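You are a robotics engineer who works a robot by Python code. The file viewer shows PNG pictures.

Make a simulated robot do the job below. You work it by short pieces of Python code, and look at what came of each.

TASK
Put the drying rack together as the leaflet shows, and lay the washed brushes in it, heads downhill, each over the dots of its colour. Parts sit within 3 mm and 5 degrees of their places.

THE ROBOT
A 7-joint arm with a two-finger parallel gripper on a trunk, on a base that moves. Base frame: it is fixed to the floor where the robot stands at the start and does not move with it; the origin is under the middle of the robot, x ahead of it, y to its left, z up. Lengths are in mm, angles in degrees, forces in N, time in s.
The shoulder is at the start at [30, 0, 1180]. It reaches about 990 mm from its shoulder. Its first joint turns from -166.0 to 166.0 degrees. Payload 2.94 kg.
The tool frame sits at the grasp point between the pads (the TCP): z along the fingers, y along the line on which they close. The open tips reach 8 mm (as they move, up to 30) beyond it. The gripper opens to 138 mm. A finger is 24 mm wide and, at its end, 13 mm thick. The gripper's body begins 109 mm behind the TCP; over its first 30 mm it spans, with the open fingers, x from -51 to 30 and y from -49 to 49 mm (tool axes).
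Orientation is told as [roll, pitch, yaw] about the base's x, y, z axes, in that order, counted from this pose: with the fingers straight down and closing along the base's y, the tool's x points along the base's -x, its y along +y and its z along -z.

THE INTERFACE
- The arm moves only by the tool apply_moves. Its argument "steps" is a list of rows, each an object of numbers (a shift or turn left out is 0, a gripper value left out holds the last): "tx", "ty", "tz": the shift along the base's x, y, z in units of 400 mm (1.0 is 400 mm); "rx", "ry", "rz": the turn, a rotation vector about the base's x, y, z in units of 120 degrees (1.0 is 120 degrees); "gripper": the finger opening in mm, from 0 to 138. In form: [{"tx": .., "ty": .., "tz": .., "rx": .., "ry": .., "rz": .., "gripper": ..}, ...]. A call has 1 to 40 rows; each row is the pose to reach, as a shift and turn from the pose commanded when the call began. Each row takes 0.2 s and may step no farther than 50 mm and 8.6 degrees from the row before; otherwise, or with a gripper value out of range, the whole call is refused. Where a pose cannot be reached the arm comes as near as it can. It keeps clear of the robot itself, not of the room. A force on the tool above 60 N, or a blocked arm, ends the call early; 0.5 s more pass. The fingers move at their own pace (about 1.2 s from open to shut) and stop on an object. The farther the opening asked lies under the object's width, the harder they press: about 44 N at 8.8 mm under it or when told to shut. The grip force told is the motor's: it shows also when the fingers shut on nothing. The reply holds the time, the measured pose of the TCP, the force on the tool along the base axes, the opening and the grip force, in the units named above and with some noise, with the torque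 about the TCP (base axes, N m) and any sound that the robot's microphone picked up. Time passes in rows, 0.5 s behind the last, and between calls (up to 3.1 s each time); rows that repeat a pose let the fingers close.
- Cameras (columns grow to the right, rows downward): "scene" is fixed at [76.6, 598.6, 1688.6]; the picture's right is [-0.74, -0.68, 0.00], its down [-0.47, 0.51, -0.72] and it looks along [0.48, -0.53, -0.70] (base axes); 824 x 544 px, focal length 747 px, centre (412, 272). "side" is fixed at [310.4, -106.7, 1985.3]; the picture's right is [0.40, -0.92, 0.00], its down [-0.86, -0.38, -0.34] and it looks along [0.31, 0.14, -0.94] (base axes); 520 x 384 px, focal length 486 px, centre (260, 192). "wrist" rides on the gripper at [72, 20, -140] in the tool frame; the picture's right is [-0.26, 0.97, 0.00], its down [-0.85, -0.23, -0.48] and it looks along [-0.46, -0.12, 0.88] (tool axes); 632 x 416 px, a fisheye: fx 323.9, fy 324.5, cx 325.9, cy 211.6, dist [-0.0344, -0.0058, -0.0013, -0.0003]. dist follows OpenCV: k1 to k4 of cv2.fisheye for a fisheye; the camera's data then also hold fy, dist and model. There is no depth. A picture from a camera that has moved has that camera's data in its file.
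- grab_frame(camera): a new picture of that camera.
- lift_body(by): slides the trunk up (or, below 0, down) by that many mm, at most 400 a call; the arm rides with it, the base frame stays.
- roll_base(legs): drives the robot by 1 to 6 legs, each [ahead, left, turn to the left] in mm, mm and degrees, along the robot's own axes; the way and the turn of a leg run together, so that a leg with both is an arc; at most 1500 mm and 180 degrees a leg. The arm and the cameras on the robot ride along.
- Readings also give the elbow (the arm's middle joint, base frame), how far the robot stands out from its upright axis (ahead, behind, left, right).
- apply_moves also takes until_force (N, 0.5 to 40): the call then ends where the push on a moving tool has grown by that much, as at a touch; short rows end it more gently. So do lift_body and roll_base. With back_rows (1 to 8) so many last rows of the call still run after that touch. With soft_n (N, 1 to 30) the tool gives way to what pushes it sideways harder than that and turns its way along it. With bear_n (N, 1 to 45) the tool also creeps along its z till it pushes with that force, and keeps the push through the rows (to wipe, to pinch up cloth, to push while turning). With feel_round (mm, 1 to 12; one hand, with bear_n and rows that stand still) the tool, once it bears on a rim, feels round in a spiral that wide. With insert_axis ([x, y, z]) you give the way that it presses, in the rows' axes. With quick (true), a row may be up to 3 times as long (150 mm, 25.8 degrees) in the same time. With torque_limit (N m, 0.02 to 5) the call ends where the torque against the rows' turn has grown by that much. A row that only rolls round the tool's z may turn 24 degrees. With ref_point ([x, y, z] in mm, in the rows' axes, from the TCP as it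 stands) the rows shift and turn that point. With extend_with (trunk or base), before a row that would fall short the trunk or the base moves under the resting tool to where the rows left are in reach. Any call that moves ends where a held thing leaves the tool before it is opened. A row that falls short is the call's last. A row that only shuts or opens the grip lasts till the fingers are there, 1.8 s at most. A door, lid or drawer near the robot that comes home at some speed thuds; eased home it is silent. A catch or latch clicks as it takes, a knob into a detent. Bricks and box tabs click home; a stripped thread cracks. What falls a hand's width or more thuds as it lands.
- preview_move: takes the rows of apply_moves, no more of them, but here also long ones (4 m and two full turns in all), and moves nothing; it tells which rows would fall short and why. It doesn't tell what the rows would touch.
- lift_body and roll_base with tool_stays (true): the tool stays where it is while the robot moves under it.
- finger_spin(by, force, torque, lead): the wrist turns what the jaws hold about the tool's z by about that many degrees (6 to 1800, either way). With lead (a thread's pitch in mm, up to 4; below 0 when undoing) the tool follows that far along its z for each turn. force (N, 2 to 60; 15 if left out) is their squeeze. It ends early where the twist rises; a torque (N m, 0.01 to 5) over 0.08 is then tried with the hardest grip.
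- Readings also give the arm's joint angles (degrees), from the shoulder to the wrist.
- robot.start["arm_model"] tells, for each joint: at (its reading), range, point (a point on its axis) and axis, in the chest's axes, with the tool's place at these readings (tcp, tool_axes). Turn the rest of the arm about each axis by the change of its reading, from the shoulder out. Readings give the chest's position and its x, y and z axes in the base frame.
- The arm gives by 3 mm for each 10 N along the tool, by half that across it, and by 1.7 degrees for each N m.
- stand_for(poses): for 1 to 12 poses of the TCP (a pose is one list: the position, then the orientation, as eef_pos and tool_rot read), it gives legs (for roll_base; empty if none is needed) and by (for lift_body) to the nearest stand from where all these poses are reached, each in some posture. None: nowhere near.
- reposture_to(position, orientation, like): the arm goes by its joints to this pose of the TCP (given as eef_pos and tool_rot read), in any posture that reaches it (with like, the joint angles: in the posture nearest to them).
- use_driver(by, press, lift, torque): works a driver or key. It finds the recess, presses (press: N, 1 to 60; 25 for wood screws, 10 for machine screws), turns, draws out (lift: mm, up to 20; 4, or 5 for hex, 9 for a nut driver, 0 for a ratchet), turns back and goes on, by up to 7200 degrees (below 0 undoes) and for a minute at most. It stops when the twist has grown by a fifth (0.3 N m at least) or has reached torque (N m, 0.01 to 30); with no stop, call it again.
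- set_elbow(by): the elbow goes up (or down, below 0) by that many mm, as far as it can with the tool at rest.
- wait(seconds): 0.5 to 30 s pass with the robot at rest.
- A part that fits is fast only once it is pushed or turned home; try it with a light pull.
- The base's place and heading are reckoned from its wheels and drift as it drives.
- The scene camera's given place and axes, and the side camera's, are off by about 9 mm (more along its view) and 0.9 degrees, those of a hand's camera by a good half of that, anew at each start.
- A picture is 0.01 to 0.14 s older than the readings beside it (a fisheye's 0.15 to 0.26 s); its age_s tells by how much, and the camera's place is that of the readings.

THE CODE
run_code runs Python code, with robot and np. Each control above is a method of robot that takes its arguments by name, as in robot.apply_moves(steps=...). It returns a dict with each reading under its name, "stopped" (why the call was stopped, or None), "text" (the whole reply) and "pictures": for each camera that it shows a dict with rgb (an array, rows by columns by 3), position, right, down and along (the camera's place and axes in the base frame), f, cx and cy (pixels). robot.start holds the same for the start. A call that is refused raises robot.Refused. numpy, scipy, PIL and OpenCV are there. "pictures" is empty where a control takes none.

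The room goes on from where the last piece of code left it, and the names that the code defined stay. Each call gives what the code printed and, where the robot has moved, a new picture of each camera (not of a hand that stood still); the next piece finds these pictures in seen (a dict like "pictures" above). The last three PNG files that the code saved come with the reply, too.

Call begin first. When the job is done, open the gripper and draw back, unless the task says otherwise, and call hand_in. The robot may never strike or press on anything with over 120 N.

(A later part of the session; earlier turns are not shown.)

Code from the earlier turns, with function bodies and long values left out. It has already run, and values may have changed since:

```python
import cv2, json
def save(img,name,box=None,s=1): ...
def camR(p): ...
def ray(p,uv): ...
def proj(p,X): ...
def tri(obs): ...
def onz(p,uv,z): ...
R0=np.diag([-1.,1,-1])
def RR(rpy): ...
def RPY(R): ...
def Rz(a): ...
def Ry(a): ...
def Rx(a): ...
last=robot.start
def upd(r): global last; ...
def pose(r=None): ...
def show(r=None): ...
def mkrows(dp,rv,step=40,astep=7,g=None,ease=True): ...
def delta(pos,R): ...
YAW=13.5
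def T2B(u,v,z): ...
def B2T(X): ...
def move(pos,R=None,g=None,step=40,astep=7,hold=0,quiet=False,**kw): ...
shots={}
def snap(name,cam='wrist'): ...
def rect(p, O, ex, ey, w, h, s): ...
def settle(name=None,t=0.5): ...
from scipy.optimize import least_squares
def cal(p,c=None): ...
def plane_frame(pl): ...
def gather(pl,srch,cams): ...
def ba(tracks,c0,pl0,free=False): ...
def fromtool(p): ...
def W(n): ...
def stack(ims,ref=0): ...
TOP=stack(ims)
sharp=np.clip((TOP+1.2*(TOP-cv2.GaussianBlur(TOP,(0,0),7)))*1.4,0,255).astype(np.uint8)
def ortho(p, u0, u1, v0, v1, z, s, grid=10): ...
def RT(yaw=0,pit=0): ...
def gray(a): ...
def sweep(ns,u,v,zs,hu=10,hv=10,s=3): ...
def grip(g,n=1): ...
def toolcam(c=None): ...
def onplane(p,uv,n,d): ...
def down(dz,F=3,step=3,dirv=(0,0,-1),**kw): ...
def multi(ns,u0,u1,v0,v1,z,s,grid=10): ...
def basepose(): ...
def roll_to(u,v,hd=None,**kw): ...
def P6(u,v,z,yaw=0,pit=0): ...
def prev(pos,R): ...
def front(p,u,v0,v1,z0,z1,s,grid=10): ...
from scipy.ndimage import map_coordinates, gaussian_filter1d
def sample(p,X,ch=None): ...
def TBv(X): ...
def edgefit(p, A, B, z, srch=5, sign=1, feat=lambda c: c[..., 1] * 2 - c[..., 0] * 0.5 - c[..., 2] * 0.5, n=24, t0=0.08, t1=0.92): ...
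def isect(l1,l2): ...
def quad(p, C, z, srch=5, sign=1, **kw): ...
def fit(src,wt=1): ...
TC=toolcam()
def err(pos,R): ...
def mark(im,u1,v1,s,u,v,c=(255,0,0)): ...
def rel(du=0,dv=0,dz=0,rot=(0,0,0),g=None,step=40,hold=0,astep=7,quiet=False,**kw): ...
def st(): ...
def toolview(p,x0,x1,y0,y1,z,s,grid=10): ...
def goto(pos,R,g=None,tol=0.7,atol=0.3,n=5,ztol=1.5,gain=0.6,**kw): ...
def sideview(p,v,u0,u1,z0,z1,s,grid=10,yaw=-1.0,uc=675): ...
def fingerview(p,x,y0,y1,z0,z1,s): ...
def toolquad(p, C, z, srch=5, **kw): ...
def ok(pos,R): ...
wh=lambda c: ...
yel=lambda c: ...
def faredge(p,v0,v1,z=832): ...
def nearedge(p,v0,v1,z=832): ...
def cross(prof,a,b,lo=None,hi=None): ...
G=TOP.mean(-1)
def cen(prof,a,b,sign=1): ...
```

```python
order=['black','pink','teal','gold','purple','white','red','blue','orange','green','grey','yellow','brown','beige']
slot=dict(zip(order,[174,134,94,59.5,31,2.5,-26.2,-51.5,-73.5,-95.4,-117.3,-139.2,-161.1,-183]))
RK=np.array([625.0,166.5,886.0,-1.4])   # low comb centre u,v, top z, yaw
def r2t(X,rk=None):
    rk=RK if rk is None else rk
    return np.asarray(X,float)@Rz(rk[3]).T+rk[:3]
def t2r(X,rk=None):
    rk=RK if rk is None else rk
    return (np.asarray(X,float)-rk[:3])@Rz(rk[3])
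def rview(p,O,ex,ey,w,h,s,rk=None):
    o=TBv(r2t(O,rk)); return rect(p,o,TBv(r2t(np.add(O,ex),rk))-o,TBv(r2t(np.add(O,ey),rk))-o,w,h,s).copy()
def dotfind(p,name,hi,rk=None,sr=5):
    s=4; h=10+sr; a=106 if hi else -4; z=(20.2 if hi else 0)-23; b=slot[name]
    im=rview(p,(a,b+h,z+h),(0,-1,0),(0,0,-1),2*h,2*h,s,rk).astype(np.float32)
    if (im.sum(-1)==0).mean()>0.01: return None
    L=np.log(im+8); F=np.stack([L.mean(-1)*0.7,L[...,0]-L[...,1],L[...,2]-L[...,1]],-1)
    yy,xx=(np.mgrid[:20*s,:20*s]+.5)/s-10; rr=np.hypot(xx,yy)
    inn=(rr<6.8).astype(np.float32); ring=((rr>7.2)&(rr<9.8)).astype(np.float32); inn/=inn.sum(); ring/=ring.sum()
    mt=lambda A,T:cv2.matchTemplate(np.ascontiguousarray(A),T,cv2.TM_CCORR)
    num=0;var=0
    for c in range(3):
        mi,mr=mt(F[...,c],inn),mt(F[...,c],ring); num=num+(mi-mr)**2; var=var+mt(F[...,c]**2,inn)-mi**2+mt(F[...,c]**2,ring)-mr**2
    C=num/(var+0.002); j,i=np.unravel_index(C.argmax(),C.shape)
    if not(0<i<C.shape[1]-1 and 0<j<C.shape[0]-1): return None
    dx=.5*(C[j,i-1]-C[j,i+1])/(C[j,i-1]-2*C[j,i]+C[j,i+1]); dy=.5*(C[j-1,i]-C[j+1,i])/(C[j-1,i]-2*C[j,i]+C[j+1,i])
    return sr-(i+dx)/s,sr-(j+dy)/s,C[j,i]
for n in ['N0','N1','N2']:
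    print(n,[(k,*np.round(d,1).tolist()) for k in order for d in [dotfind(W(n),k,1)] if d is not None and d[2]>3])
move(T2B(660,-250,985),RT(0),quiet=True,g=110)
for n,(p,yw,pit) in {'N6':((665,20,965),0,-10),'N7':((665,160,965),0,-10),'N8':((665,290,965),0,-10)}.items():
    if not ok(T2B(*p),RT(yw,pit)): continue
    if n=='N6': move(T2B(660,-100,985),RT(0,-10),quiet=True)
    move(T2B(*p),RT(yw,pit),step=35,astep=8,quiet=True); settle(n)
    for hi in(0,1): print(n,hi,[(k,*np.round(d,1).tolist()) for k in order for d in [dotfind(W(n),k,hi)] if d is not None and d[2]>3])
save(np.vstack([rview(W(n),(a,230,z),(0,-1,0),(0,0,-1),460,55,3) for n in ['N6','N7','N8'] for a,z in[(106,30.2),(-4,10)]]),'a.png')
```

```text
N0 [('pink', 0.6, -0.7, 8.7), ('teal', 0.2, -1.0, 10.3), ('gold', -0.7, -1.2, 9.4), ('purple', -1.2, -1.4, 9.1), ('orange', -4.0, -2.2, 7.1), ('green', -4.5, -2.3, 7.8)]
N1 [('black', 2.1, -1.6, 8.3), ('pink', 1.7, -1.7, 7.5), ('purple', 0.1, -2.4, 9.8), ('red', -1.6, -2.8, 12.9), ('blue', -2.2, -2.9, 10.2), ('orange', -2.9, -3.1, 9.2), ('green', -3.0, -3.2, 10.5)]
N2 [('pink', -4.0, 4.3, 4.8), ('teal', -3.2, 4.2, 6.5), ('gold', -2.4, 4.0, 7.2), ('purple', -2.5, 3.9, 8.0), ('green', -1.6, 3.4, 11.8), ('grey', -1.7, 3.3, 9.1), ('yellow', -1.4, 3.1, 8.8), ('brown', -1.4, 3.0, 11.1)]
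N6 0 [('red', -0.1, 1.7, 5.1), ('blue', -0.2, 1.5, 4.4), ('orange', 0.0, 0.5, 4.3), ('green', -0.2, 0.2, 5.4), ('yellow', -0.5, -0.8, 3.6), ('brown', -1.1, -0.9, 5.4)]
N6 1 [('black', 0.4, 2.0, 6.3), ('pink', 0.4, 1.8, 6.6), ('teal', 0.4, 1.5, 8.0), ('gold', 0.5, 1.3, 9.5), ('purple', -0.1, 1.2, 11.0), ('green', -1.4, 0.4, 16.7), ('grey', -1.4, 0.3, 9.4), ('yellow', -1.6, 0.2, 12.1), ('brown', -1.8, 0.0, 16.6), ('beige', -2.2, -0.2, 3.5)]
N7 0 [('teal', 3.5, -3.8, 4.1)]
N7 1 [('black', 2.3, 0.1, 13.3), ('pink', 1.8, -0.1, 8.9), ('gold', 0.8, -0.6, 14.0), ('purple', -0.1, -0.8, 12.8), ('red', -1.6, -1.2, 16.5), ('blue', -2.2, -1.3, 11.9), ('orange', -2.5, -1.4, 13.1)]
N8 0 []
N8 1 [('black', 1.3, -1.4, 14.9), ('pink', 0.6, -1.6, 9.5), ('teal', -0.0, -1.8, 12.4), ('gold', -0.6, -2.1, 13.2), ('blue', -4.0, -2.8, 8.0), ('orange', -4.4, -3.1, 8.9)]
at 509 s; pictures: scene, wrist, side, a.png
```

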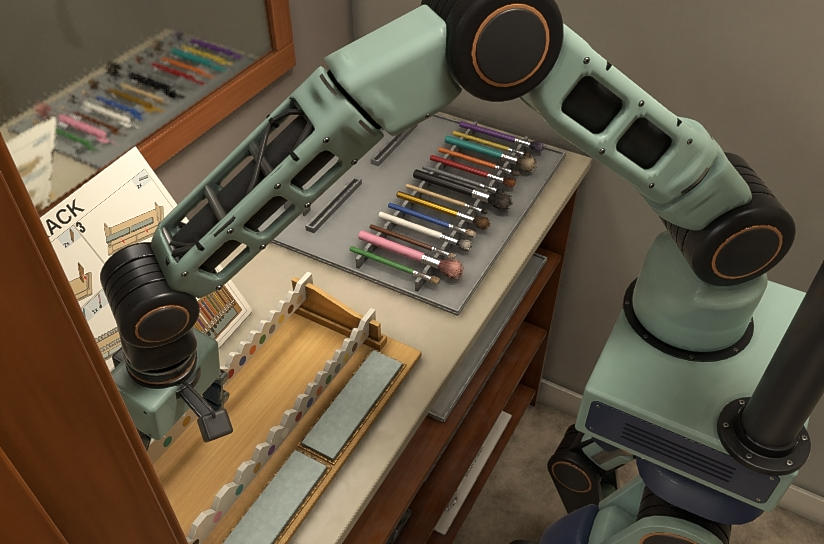

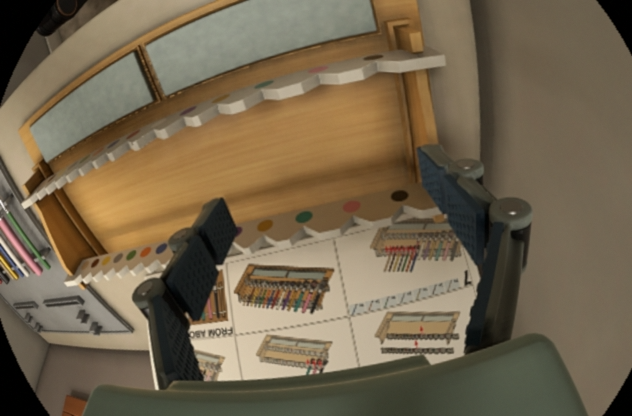

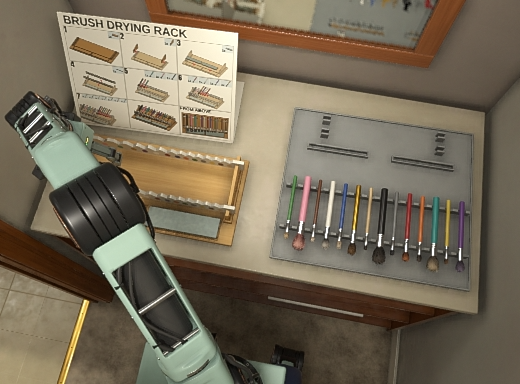

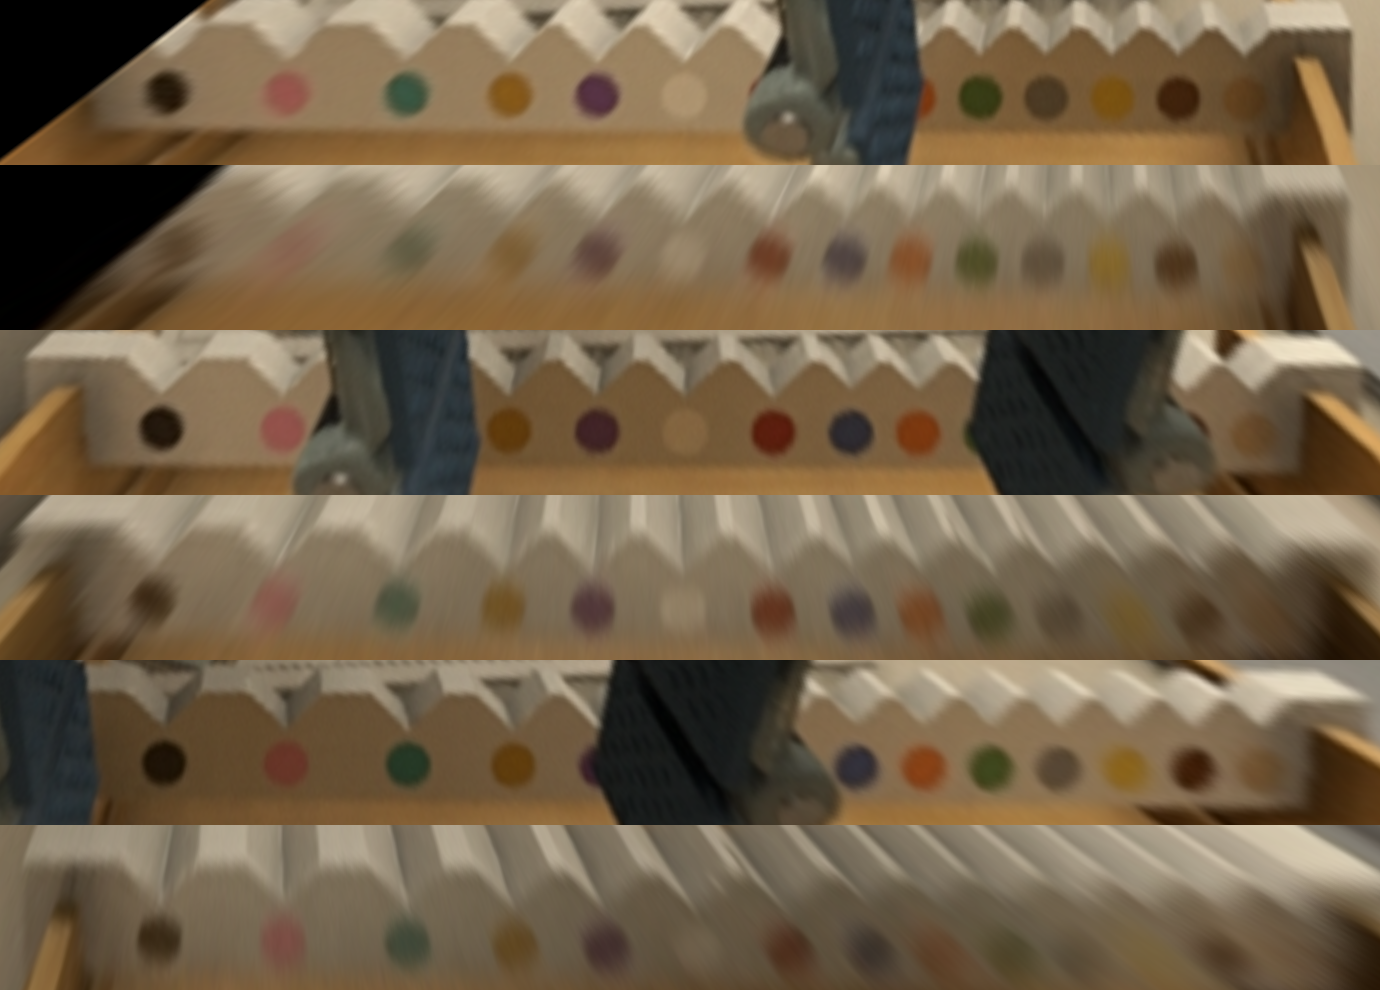

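```python
bs=np.array([slot[k] for k in order]); teeth=list((bs[:-1]+bs[1:])/2)
def toothedge(p,b,rk,a0=4,z=0,sr=4):
    ss=np.arange(-sr-2,sr+2,0.1); X=np.stack([a0+ss,0*ss+b,0*ss+z],-1)
    c=np.mean([sample(p,TBv(r2t(X+[0,d,0],rk))) for d in(-.8,0,.8)],0)
    if np.isnan(c).any(): return None
    L=np.log(np.clip(c,0,255)+8); f=L[:,0]-L[:,2]; g=gaussian_filter1d(f,5,order=1); k=20+g[20:-20].argmax()
    lo,hi=f[max(0,k-20)],f[min(len(f)-1,k+20)]
    if hi-lo<0.25 or not(0.1<lo<0.55): return None
    w=c[max(0,k-20):k+21]; t=(w-w[0])@(w[-1]-w[0])/np.sum((w[-1]-w[0])**2); j=np.argmax(t>.5)
    return ss[max(0,k-20)+j]
def rackfit(p,rk0=None,skip=(),near=None,verbose=True,it=3,prior=(4,4,2,.3)):
    rk0=RK.copy() if rk0 is None else np.array(rk0); rk=rk0.copy()
    for i in range(it):
        D=[];E=[]
        for k in order:
            if k in skip or (near is not None and abs(slot[k]-near)>150): continue
            for hi in(0,1):
                d=dotfind(p,k,hi,rk,5 if i==0 else 3.5)
                if d is not None and d[2]>(6 if hi else 3.5):
                    X=np.array([106 if hi else -4,slot[k],(20.2 if hi else 0)-23]); D.append((X,proj(p,TBv(r2t(X+[0,d[0],d[1]],rk)))))
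        for b in teeth:
            if near is not None and abs(b-near)>150: continue
            e=toothedge(p,b,rk)
            if e is not None: E.append(ray(p,proj(p,TBv(r2t([4+e,b,0],rk)))))
        def f(x):
            out=[(x-rk0)/np.array(prior)]
            for X,uv in D: out.append((proj(p,TBv(r2t(X,x)))-uv)/0.4)
            for o,d in E:
                Y=o+d*(x[2]-o[2])/d[2]; out.append([(t2r(B2T(Y),x)[0]-4)/0.3])
            return np.concatenate(out)
        r=least_squares(f,rk,loss='soft_l1'); rk=r.x
    if verbose: print('rack',rk,'dots',len(D),'edges',len(E),'res',round(float(np.median(abs(r.fun))),2),round(float(abs(r.fun).max()),1))
    return rk
for n in ['N0','N1','N2','N6','N7','N8']: print(n,end=' '); rackfit(W(n))
```

```text
N0 rack [624.24 166.65 886.42  -1.56] dots 6 edges 13 res 0.35 3.4
N1 rack [624.05 165.67 885.88  -1.59] dots 7 edges 13 res 0.68 4.4
N2 rack [627.24 165.56 886.05  -1.65] dots 6 edges 13 res 0.32 4.1
N6 rack [625.21 166.08 887.78  -1.66] dots 15 edges 13 res 0.89 2.5
N7 rack [623.17 166.99 888.81  -1.6 ] dots 16 edges 13 res 0.81 3.7
N8 rack [623.16 167.72 886.56  -1.59] dots 12 edges 13 res 0.69 3.9
at 509 s; pictures: none, as the robot has not moved
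```

```python
def collect(p,rk):
    D=[];E=[]
    for k in order:
        for hi in(0,1):
            d=dotfind(p,k,hi,rk,4)
            if d is not None and d[2]>(6 if hi else 3.5):
                X=np.array([106 if hi else -4,slot[k],(20.2 if hi else 0)-23]); D.append((k,hi,proj(p,TBv(r2t(X+[0,d[0],d[1]],rk)))))
    for b in teeth:
        e=toothedge(p,b,rk)
        if e is not None: E.append(ray(p,proj(p,TBv(r2t([4+e,b,0],rk)))))
    return D,E
NV=['N0','N1','N2','N6','N7','N8']; rks=[rackfit(W(n),verbose=False) for n in NV]; data=[collect(W(n),rk) for n,rk in zip(NV,rks)]
def f(x):
    dz,da,dh,db,de=x[:5]; sb=dict(zip(order,x[5:19])); out=[x[:5]/np.array([2,.7,.5,.7,.5]),(x[5:19]-bs)/0.5]
    for i,n in enumerate(NV):
        rk=x[19+4*i:23+4*i]; p=Wc[n]; out.append((rk-np.array([624.5,166.5,886.3,-1.6]))/np.array([2,2,1.5,.3]))
        for k,hi,uv in data[i][0]:
            X=np.array([106+da if hi else -4,sb[k]+db*hi,(20.2+dh if hi else 0)-23+dz]); out.append((proj(p,TBv(r2t(X,rk)))-uv)/0.3)
        for o,d in data[i][1]:
            Y=o+d*(rk[2]-o[2])/d[2]; out.append([(t2r(B2T(Y),rk)[0]-4-de)/0.3])
    return np.concatenate(out)
Wc={n:W(n) for n in NV}
r=least_squares(f,np.r_[np.zeros(5),bs,np.ravel(rks)],loss='soft_l1'); print(r.x[:5],r.x[5:19],np.median(abs(r.fun))); print(r.x[19:].reshape(-1,4))
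```

```text
[ 0.91 -0.95 -0.29 -0.59  0.52] [ 174.38  134.26   94.3    59.93   31.13    2.5   -26.54  -51.89  -73.72  -95.46 -117.45 -139.22 -161.18 -183.  ] 0.28240927304940067
[[623.8  167.69 887.99  -1.6 ]
 [623.65 166.69 887.39  -1.61]
 [626.73 166.   887.67  -1.61]
 [624.81 166.13 888.04  -1.63]
 [623.01 167.24 888.35  -1.64]
 [622.72 168.15 887.05  -1.63]]
at 509 s; pictures: none, as the robot has not moved
```

```python
slot=dict(zip(order,r.x[5:19])); bs=np.array([slot[k] for k in order]); teeth=list((bs[:-1]+bs[1:])/2)
RK=np.array([624.1,167.0,887.6,-1.62])
def dotX(k,hi): return np.array([105.05,slot[k]-.6,19.9-22.1]) if hi else np.array([-4,slot[k],-22.1])
def dotfind(p,name,hi,rk=None,sr=5):
    s=4; h=10+sr; a,b,z=dotX(name,hi)
    im=rview(p,(a,b+h,z+h),(0,-1,0),(0,0,-1),2*h,2*h,s,rk).astype(np.float32)
    if (im.sum(-1)==0).mean()>0.01: return None
    L=np.log(im+8); F=np.stack([L.mean(-1)*0.7,L[...,0]-L[...,1],L[...,2]-L[...,1]],-1)
    yy,xx=(np.mgrid[:20*s,:20*s]+.5)/s-10; rr=np.hypot(xx,yy)
    inn=(rr<6.8).astype(np.float32); ring=((rr>7.2)&(rr<9.8)).astype(np.float32); inn/=inn.sum(); ring/=ring.sum()
    mt=lambda A,T:cv2.matchTemplate(np.ascontiguousarray(A),T,cv2.TM_CCORR)
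    num=0;var=0
    for c in range(3):
        mi,mr=mt(F[...,c],inn),mt(F[...,c],ring); num=num+(mi-mr)**2; var=var+mt(F[...,c]**2,inn)-mi**2+mt(F[...,c]**2,ring)-mr**2
    C=num/(var+0.002); j,i=np.unravel_index(C.argmax(),C.shape)
    if not(0<i<C.shape[1]-1 and 0<j<C.shape[0]-1): return None
    dx=.5*(C[j,i-1]-C[j,i+1])/(C[j,i-1]-2*C[j,i]+C[j,i+1]); dy=.5*(C[j-1,i]-C[j+1,i])/(C[j-1,i]-2*C[j,i]+C[j+1,i])
    return sr-(i+dx)/s,sr-(j+dy)/s,C[j,i]
def rackfit(p,rk0=None,near=None,verbose=True,it=3,prior=(3,3,1.2,.15),span=170):
    rk0=RK.copy() if rk0 is None else np.array(rk0); rk=rk0.copy()
    for i in range(it):
        D=[];E=[]
        for k in order:
            if (near is not None and abs(slot[k]-near)>span): continue
            for hi in(0,1):
                d=dotfind(p,k,hi,rk,5 if i==0 else 3.5)
                if d is not None and d[2]>(5 if hi else 3.5):
                    X=dotX(k,hi); D.append((X,proj(p,TBv(r2t(X+[0,d[0],d[1]],rk))),hi))
        for b in teeth+[-200]:
            if near is not None and abs(b-near)>span: continue
            e=toothedge(p,b,rk)
            if e is not None: E.append(ray(p,proj(p,TBv(r2t([4+e,b,0],rk)))))
        def f(x):
            out=[(x-rk0)/np.array(prior)]
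            for X,uv,hi in D: out.append((proj(p,TBv(r2t(X,x)))-uv)/0.35)
            for o,d in E:
                Y=o+d*(x[2]-o[2])/d[2]; out.append([(t2r(B2T(Y),x)[0]-4.5)/0.3])
            return np.concatenate(out)
        r=least_squares(f,rk,loss='soft_l1'); r=least_squares(f,r.x,loss='cauchy',f_scale=1.5); rk=r.x
    if verbose: print('rack',rk,'dots hi/lo',sum(d[2] for d in D),sum(1-d[2] for d in D),'edges',len(E),'res',round(float(np.median(abs(r.fun))),2),round(float(abs(r.fun).max()),1))
    return rk
trayorder=['green','pink','brown','white','blue','gold','beige','black','grey','red','orange','teal','yellow','purple']
trayv={k:-181.5-32.5*i for i,k in enumerate(trayorder)}
dia=dict(black=17,pink=16,teal=15,gold=12,purple=12,white=12,red=11.5,blue=9.5,orange=9,green=9,grey=8.7,yellow=8.5,brown=8,beige=7.7)
def trayz(k): return 836.4+0.707*dia[k]
def cylfit(p,P0,ax,side,d,ts,sr=4,hw=6):
    # lateral offsets of a cylinder's silhouette middle from the line P0+t*ax (base coords), measured along side
    out=[]
    for t in ts:
        ss=np.arange(-d/2-sr-3,d/2+sr+3,0.1); tt=np.linspace(t-hw,t+hw,9)
        X=P0+tt[:,None,None]*ax+ss[None,:,None]*side
        c=np.nanmean(sample(p,X),0); L=np.log(np.clip(c,0,255)+15); F=np.stack([L.mean(-1),1.5*(L[:,0]-L[:,1]),1.5*(L[:,2]-L[:,1])],-1)
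        g=np.linalg.norm(gaussian_filter1d(F,4,axis=0,order=1),axis=1); best=(0,0,0)
        for w in np.arange(d-1.2,d+1.8,0.2):
            n=int(round(w*10)); sc=np.sqrt(g[:-n]*g[n:]); cc=(ss[:-n]+ss[n:])/2; sc[abs(cc)>sr]=0; j=np.nanargmax(sc)
            if sc[j]>best[0]: best=(sc[j],cc[j],w)
        out.append(best[1:])
    return np.array(out)
def ringfit(p,P0,ax,side,upv,d,t0,sr=5):
    # position along ax of the strongest colour step on the cylinder's visible side
    tt=np.arange(t0-sr-2,t0+sr+2,0.1); G=0
    for a in np.radians([-40,-20,0,20,40]):
        X=P0+tt[:,None]*ax+d/2*(np.cos(a)*upv+np.sin(a)*side)
        L=np.log(np.clip(sample(p,X),0,255)+15); F=np.stack([L.mean(-1),2.5*(L[:,0]-L[:,1]),2.5*(L[:,2]-L[:,1])],-1)
        G=G+np.linalg.norm(gaussian_filter1d(F,4,axis=0,order=1),axis=1)
    G=np.nan_to_num(G); return tt[20+G[20:-20].argmax()]
def viewaxes(p,P0,ax):
    w=p['position']-P0; w=w-ax*(w@ax); w/=np.linalg.norm(w); return np.cross(w,ax),w
def cylview(p,P0,ax,t0,t1,hw=22,s=7,marks=(),d=None):
    side,w=viewaxes(p,P0,ax)
    im=rect(p,P0+ax*t0+side*hw,ax,-side,t1-t0,2*hw,s).copy(); im=np.clip(im*(130/max(60,np.percentile(im,70))),0,255).astype(np.uint8)
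    for t in range(int(np.ceil(t0/10))*10,int(t1),10):
        k=int((t-t0)*s); cv2.line(im,(k,0),(k,8),(0,255,255),1); cv2.putText(im,str(t),(k-8,20),0,0.4,(0,255,255),1)
    for t in marks:
        k=int(round((t-t0)*s)); cv2.line(im,(k,int((hw-14)*s)),(k,int((hw-9)*s)),(255,0,0),1); cv2.line(im,(k,int((hw+9)*s)),(k,int((hw+14)*s)),(255,0,0),1)
    if d:
        for y in(hw-d/2,hw+d/2):
            for k in range(0,im.shape[1],40): cv2.line(im,(k,int(y*s)),(k+8,int(y*s)),(255,0,0),1)
    return im
GRIP=60; ZT=21.5
def Rtool(yaw=0,pit=0,lean=0): return Rz(YAW+yaw)@Ry(pit)@Rx(lean)@R0
def hover(k,lean=0,gp=GRIP):
    R=Rtool(-0.4,0,lean); A=T2B(608+gp,trayv[k],trayz(k)); tcp=A-R[:,2]*ZT
    cur=B2T(pose()[0])
    if cur[1]>-100: move(T2B(660,-110,975),Rtool(),g=dia[k]+9,quiet=True,step=45)
    assert ok(tcp+[0,0,70],R)
    move(tcp+[0,0,70],R,g=dia[k]+9,quiet=True,step=45); move(tcp+[0,0,30],R,quiet=True,step=15); settle('h')
    return meas_tray(k,gp)
def meas_tray(k,gp=GRIP):
    p=W('h'); ax=Rz(YAW-0.4)@np.array([1.,0,0]); P0=T2B(608,trayv[k]+.4,trayz(k)); side,w=viewaxes(p,P0,ax)
    o=cylfit(p,P0,ax,side,dia[k],[-5,25,38,50],hw=5); off=np.median(o[:,0])/(side@(Rz(YAW)@[0,1,0]))
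    P1=P0+Rz(YAW)@np.array([0,off,0]); t1=ringfit(p,P1,ax,side,w,dia[k],15); t2=ringfit(p,P1,ax,side,w,dia[k],-15)
    print(k,'lat',o.T.ravel(),'rings',round(t1,1),round(t2,1),'ferrule mid',B2T(P1+ax*(t1+t2)/2)); st()
    save(cylview(p,P1,ax,-40,140,marks=(t1,t2),d=dia[k]),'a.png')
    return P1,ax,t1,t2
B=hover('black')
```

```text
black lat [ 0.4  0.6  0.5  0.4 17.4 15.8 15.8 15.8] rings 16.4 -14.7 ferrule mid [ 608.85 -408.15  848.42]
t 515.3 at [ 671.47 -407.72  899.  ] yaw,pit,roll [-0.6  0.  -0.2] F [-0.39  0.21 -0.39] T [ 0.01 -0.   -0.01] g 25.4 0.1  []
at 515 s; pictures: scene, wrist, side, a.png
```

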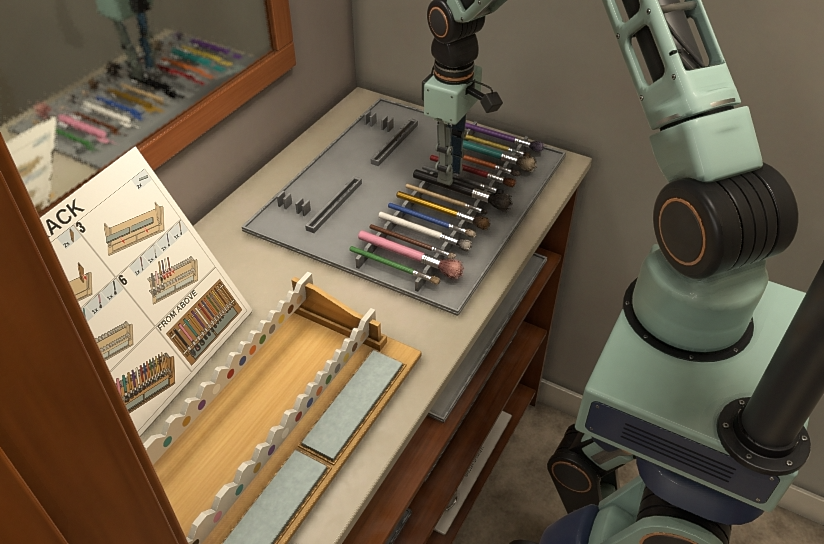

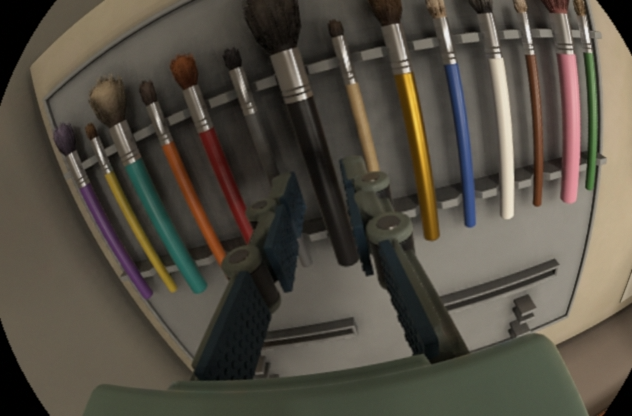

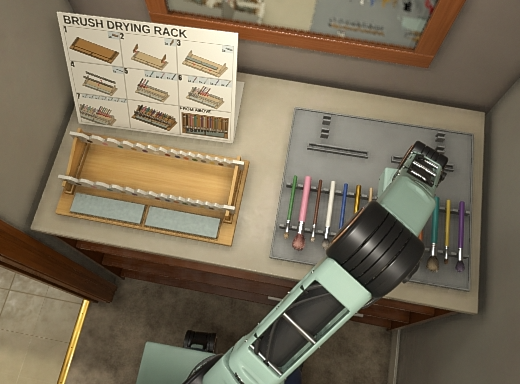

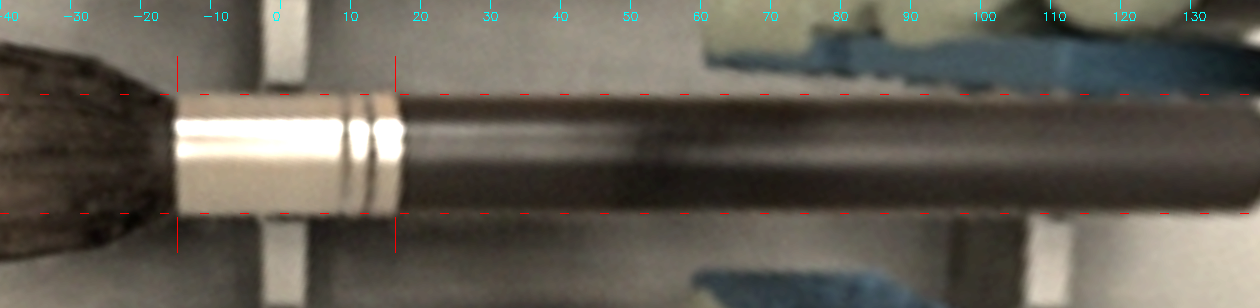

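```python
dia['black']=16.2
H={}
def pick(k,B,lean=0,gp=GRIP,zt=None,sq=4.5):
    P1,ax,t1,t2=B; zt=zt or (19.5 if dia[k]>13 else 20.5 if dia[k]>10 else 21.5)
    R=Rtool(-0.4,0,lean); tcp=P1+ax*((t1+t2)/2+gp)-R[:,2]*zt
    move(tcp+[0,0,17],R,quiet=True,step=6)
    e=B2T(tcp-pose()[0]); assert abs(e[1])<2.6,e
    move(tcp,R,quiet=True,step=3.5,until_force=2.5); assert not last['stopped']
    for i in range(3):
        e=B2T(tcp-pose()[0])
        if abs(e[1])<1.0 and abs(e[2])<1.0: break
        rel(0,e[1]*.7,e[2]*.7,hold=2,quiet=True)
    grip(max(3.0,dia[k]-sq)); settle('g'); st(); assert last['gripper_force']>6 and last['grip_width']>dia[k]-3
    p,Rc=pose(); H.update(k=k,zt=float((P1+ax*gp-p)@Rc[:,2]),w=last['grip_width'],gp=gp)
    rel(dz=14,step=4,quiet=True); rel(dz=60,step=20,quiet=True); settle('h'); inhand(k)
def inhand(k,name='h',png='a.png'):
    q=dict(TC); q['rgb']=shots[name]['rgb']; ax=np.array([-1.,0,0]); P0=np.array([H['gp'],0,H['zt']]); side,w=viewaxes(q,P0,ax)
    o=cylfit(q,P0,ax,side,dia[k],[-5,24,36,128],hw=4,sr=2); t1=ringfit(q,P0,ax,side,w,dia[k],15); t2=ringfit(q,P0,ax,side,w,dia[k],-15)
    H['fx']=H['gp']-(t1+t2)/2
    print('in hand: zt',round(H['zt'],1),'lat',o.T.ravel(),'rings',round(t1,1),round(t2,1),'ferrule mid x',round(H['fx'],2),'grip',last['grip_width'],last['gripper_force'])
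    im=cylview(q,P0,ax,-40,150,marks=(t1,t2),d=dia[k])
    if png: save(im,png)
    return im
pick('black',B)
```

```text
t 520.4 at [ 668.53 -409.27  867.7 ] yaw,pit,roll [-0.1 -0.1  0.4] F [-0.32 -0.26  0.14] T [-0.01  0.02  0.  ] g 16.5 15.9  []
in hand: zt 19.3 lat [-0.4 -0.4 -0.6 -1.  17.8 16.2 16.2 16.4] rings 15.7 -15.7 ferrule mid x 60.0 grip 16.5 15.9
at 524 s; pictures: scene, wrist, side, a.png
```

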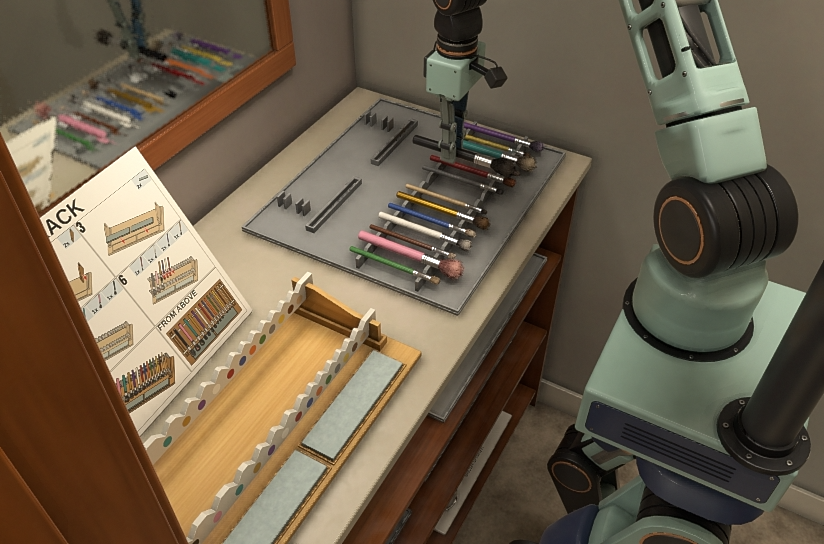

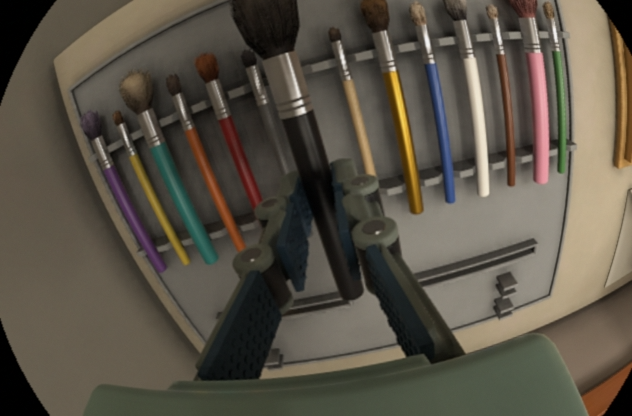

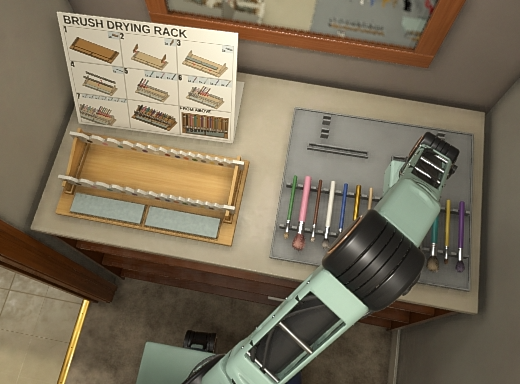

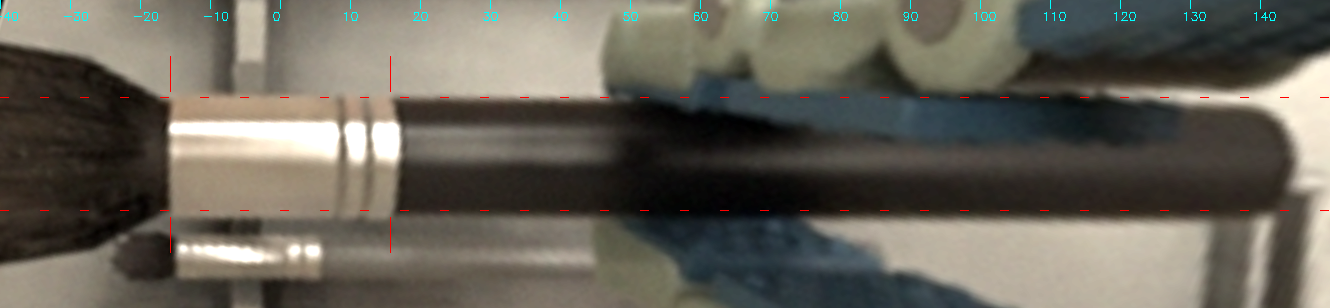

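```python
SL=10.3
def vdepth(k): return 11.5 if order.index(k)<7 else 9.0
def Ftarget(k): return np.array([1.0,slot[k],-vdepth(k)+0.707*dia[k]+0.9])
def placepose(k,rk,lean,up=0,db=0):
    R=Rtool(rk[3]-0.1,-SL,lean); F=TBv(r2t(Ftarget(k)+[0,db,up],rk))
    return F-R@np.array([H['fx'],0,H['zt']]),R
def where(k,rk):
    p,R=pose(); F=t2r(B2T(p+R@np.array([H['fx'],0,H['zt']])),rk); Gp=t2r(B2T(p+R@np.array([H['fx']-110,0,H['zt']])),rk)
    e=F-Ftarget(k); e2=Gp-Ftarget(k)-110*np.array([np.cos(np.radians(SL)),-0.6/110,np.sin(np.radians(SL))])
    print('  err along %.1f, across low %.1f high %.1f, above low %.1f high %.1f'%(e[0],e[1],e2[1],e[2],e2[2])); return e,e2
def rackpic(p,rk,k,png='a.png',extra=None):
    ax=Rz(YAW+rk[3])@Ry(-SL)@np.array([1.,0,0]); P0=TBv(r2t(Ftarget(k),rk))
    im=cylview(p,P0,ax,-40,150,hw=30,marks=(-15,15),d=dia[k])
    if extra is not None: im=np.vstack([extra,im])
    if png: save(im,png)
    return im
def approach(k,lean=0,db=0):
    global rk
    p,R=placepose(k,RK,lean,14,db); assert ok(p+[0,0,45],R)
    cur=pose()[0]
    if B2T(cur)[1]<-100: move(T2B(665,-130,985),Rtool(-1,-SL,0),quiet=True,step=40)
    move(p+[0,0,50],R,quiet=True,step=40); move(p,R,quiet=True,step=12); settle('h')
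    rk=rackfit(W('h'),near=slot[k]); where(k,rk)
    p,R=placepose(k,rk,lean,6,db); move(p,R,quiet=True,step=3,until_force=2.5); settle('h')
    rk=rackfit(W('h'),rk,near=slot[k]); e=where(k,rk); st(); return e
e=approach('black'); rackpic(W('h'),rk,'black');
```

```text
rack [622.4  168.68 887.76  -1.65] dots hi/lo 3 0 edges 5 res 0.11 0.6
  err along 0.3, across low -0.6 high 0.1, above low 14.4 high 14.4
rack [623.25 168.7  886.84  -1.67] dots hi/lo 3 0 edges 5 res 0.11 0.8
  err along -0.6, across low -1.1 high -0.4, above low 6.4 high 6.4
t 533.5 at [684.26 340.37 923.8 ] yaw,pit,roll [ -1.64 -10.29  -0.39] F [-0.16 -0.   -0.54] T [-0.04 -0.02  0.02] g 16.5 15.5  []
at 534 s; pictures: scene, wrist, side, a.png
```

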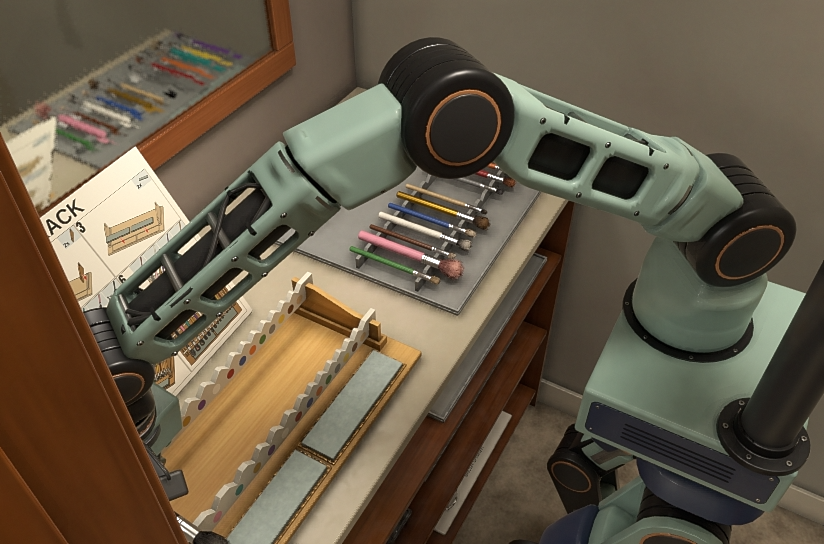

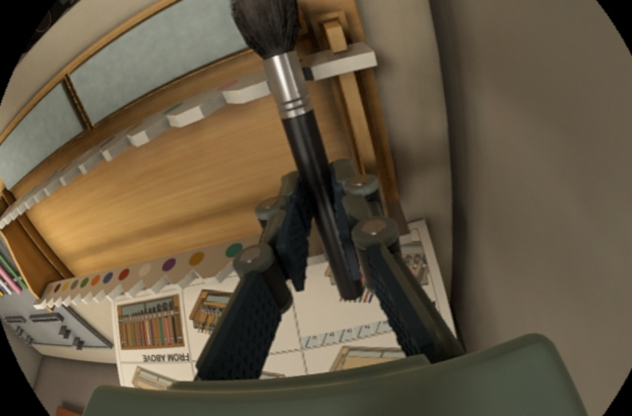

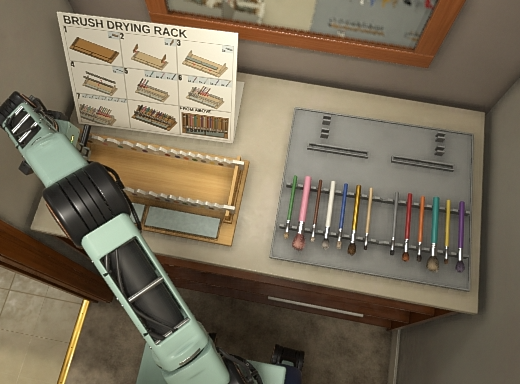

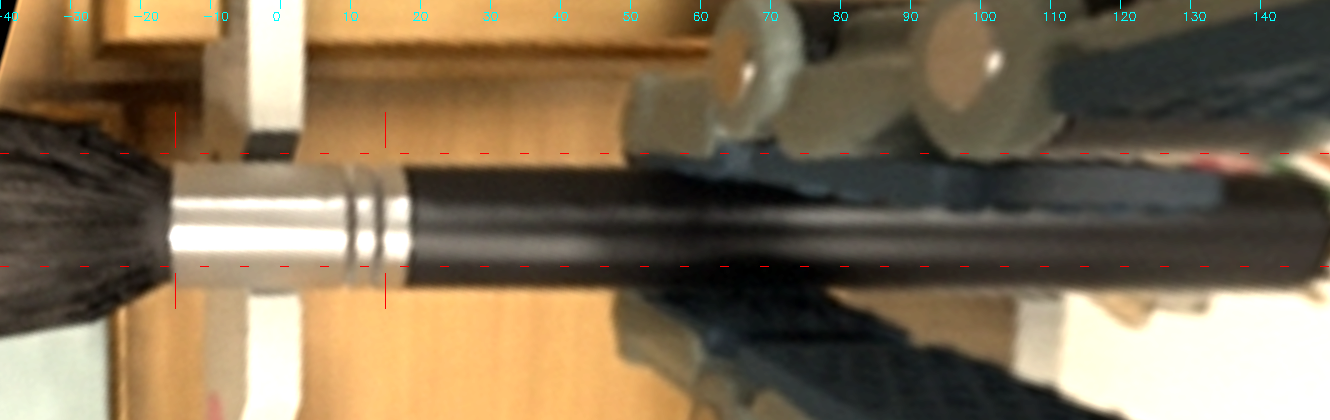

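```python
H['y']=-0.5
def placepose(k,rk,lean,up=0,db=0):
    R=Rtool(rk[3]-0.1,-SL,lean); F=TBv(r2t(Ftarget(k)+[0,db,up],rk))
    return F-R@np.array([H['fx'],H['y'],H['zt']]),R
def where(k,rk):
    p,R=pose(); F=t2r(B2T(p+R@np.array([H['fx'],H['y'],H['zt']])),rk); Gp=t2r(B2T(p+R@np.array([H['fx']-110,H['y']-0.4,H['zt']])),rk)
    e=F-Ftarget(k); e2=Gp-Ftarget(k)-110*np.array([np.cos(np.radians(SL)),-0.6/110,np.sin(np.radians(SL))])
    print('  err along %.1f, across low %.1f high %.1f, above low %.1f high %.1f'%(e[0],e[1],e2[1],e[2],e2[2])); return e,e2
def refit(k):
    global rk
    settle('h'); rk=rackfit(W('h'),rk,near=slot[k]); return where(k,rk)
def lower(k,db=0):
    e,e2=where(k,rk); a=-e[0]; b=db-(e[1]+e2[1])/2
    rel(a*0.8,b*0.8,-min(e[2]-3,4),step=1.5,hold=1,until_force=2,quiet=True)
    if not last['stopped']: rel(dz=-9,step=0.8,until_force=1.8,quiet=True)
    return refit(k)
e=lower('black'); st(); rackpic(W('h'),rk,'black',extra=inhand('black',png=None));
```

```text
err along -0.6, across low -1.6 high -1.3, above low 6.4 high 6.4
t 537.9 at [686.31 339.88 915.2 ] yaw,pit,roll [ -1.64 -10.29  -0.39] F [ 0.76 -0.7   0.8 ] T [ 0.01 -0.02  0.02] g 16.5 16.3 stopped in row 12: the force on the tool changed by as much as was asked; the commanded pose now lies on the row's line, as far along as the tool got []
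rack [623.57 167.6  887.51  -1.7 ] dots hi/lo 2 0 edges 5 res 0.06 0.6
  err along 1.0, across low -0.9 high -0.5, above low -2.8 high -2.8
t 538.4 at [686.31 339.88 915.3 ] yaw,pit,roll [ -1.64 -10.29  -0.39] F [-0.31 -0.46 -0.4 ] T [-0.03  0.01  0.  ] g 16.5 16.7  []
in hand: zt 19.3 lat [-0.2 -0.6 -0.6 -0.9 17.  16.4 16.4 16.4] rings 15.7 -15.7 ferrule mid x 60.0 grip 16.5 16.7
at 538 s; pictures: scene, wrist, side, a.png
```

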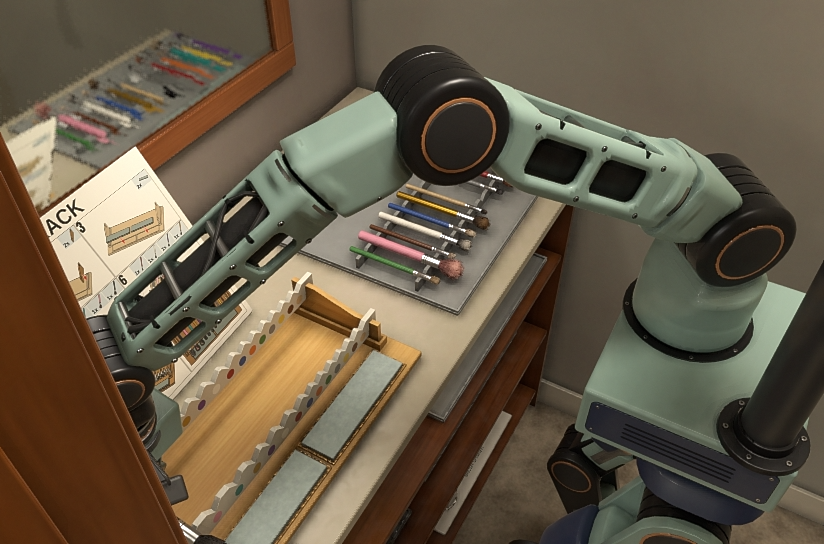

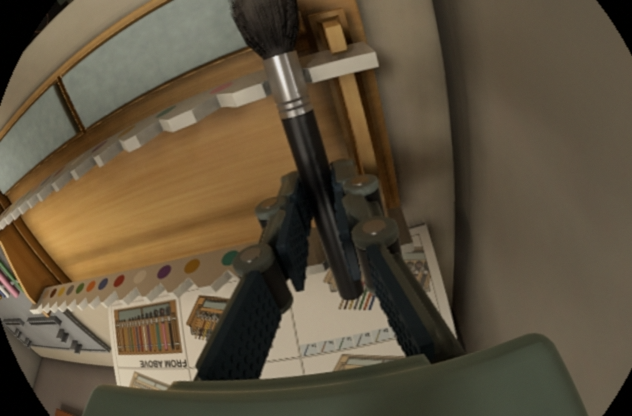

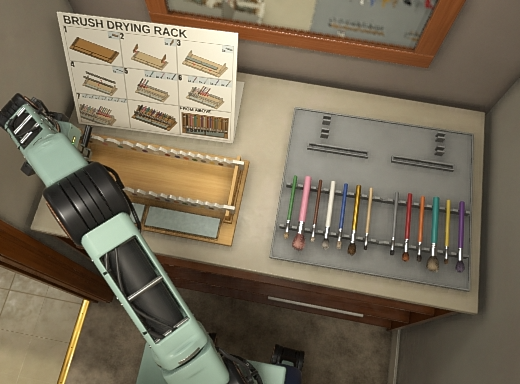

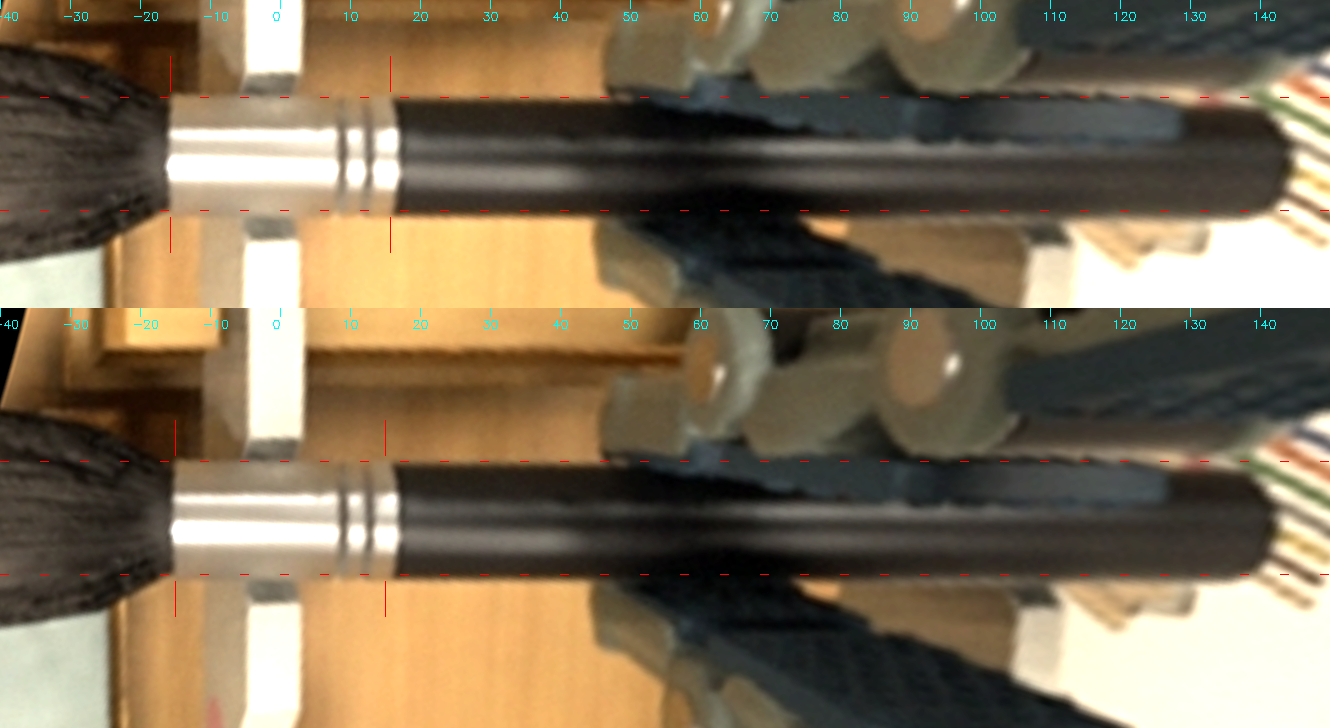

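```python
def placed(p,rk,k,verbose=True):
    ax=Rz(YAW+rk[3])@Ry(-SL)@np.array([1.,0,0]); P0=TBv(r2t(Ftarget(k),rk)); side,w=viewaxes(p,P0,ax)
    o=cylfit(p,P0,ax,side,dia[k],[8,24,36],hw=4,sr=3); t1=ringfit(p,P0,ax,side,w,dia[k],15,6); t2=ringfit(p,P0,ax,side,w,dia[k],-15,6)
    if verbose: print('placed',k,'lat',o[:,0],'rings',round(t1,1),round(t2,1),'ALONG',round((t1+t2)/2,1))
    return (t1+t2)/2
def release(k,op=8):
    global rk
    grip(H['w']+op); settle('r'); R=pose()[1]; d=B2T(-R[:,2])
    rel(*(d*14),step=3.5,quiet=True); rel(*(d*14+[0,0,14]),step=10,quiet=True); settle('r')
    rk=rackfit(W('r'),rk,near=slot[k]); placed(W('r'),rk,k); im=rackpic(W('r'),rk,k,png='b.png')
    rel(dz=35,quiet=True); return im
release('black')
B=hover('pink'); pick('pink',B)
```

```text
rack [620.25 168.82 887.32  -1.68] dots hi/lo 3 0 edges 5 res 0.13 1.1
placed black lat [-0.8 -0.8 -0.9] rings 14.8 -16.0 ALONG -0.6
pink lat [-2.9 -2.9 -2.9 -3.  16.2 16.2 16.2 15.8] rings 15.6 -15.2 ferrule mid [ 608.2  -216.52  847.71]
t 550.1 at [ 667.81 -213.08  901.  ] yaw,pit,roll [-0.3  0.1 -0.3] F [-0.27 -0.11 -0.18] T [-0.01  0.    0.05] g 24.5 0.1  []
t 555.0 at [ 670.27 -216.97  866.9 ] yaw,pit,roll [-0.4  0.3 -0.3] F [-0.15  0.69  0.1 ] T [-0.01  0.01 -0.04] g 15.6 13.6  []
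in hand: zt 19.2 lat [-0.3 -0.7 -0.7 -0.2 16.8 16.4 16.2 17.6] rings 14.6 -16.4 ferrule mid x 60.9 grip 15.6 13.6
at 558 s; pictures: scene, wrist, side, b.png, a.png
```

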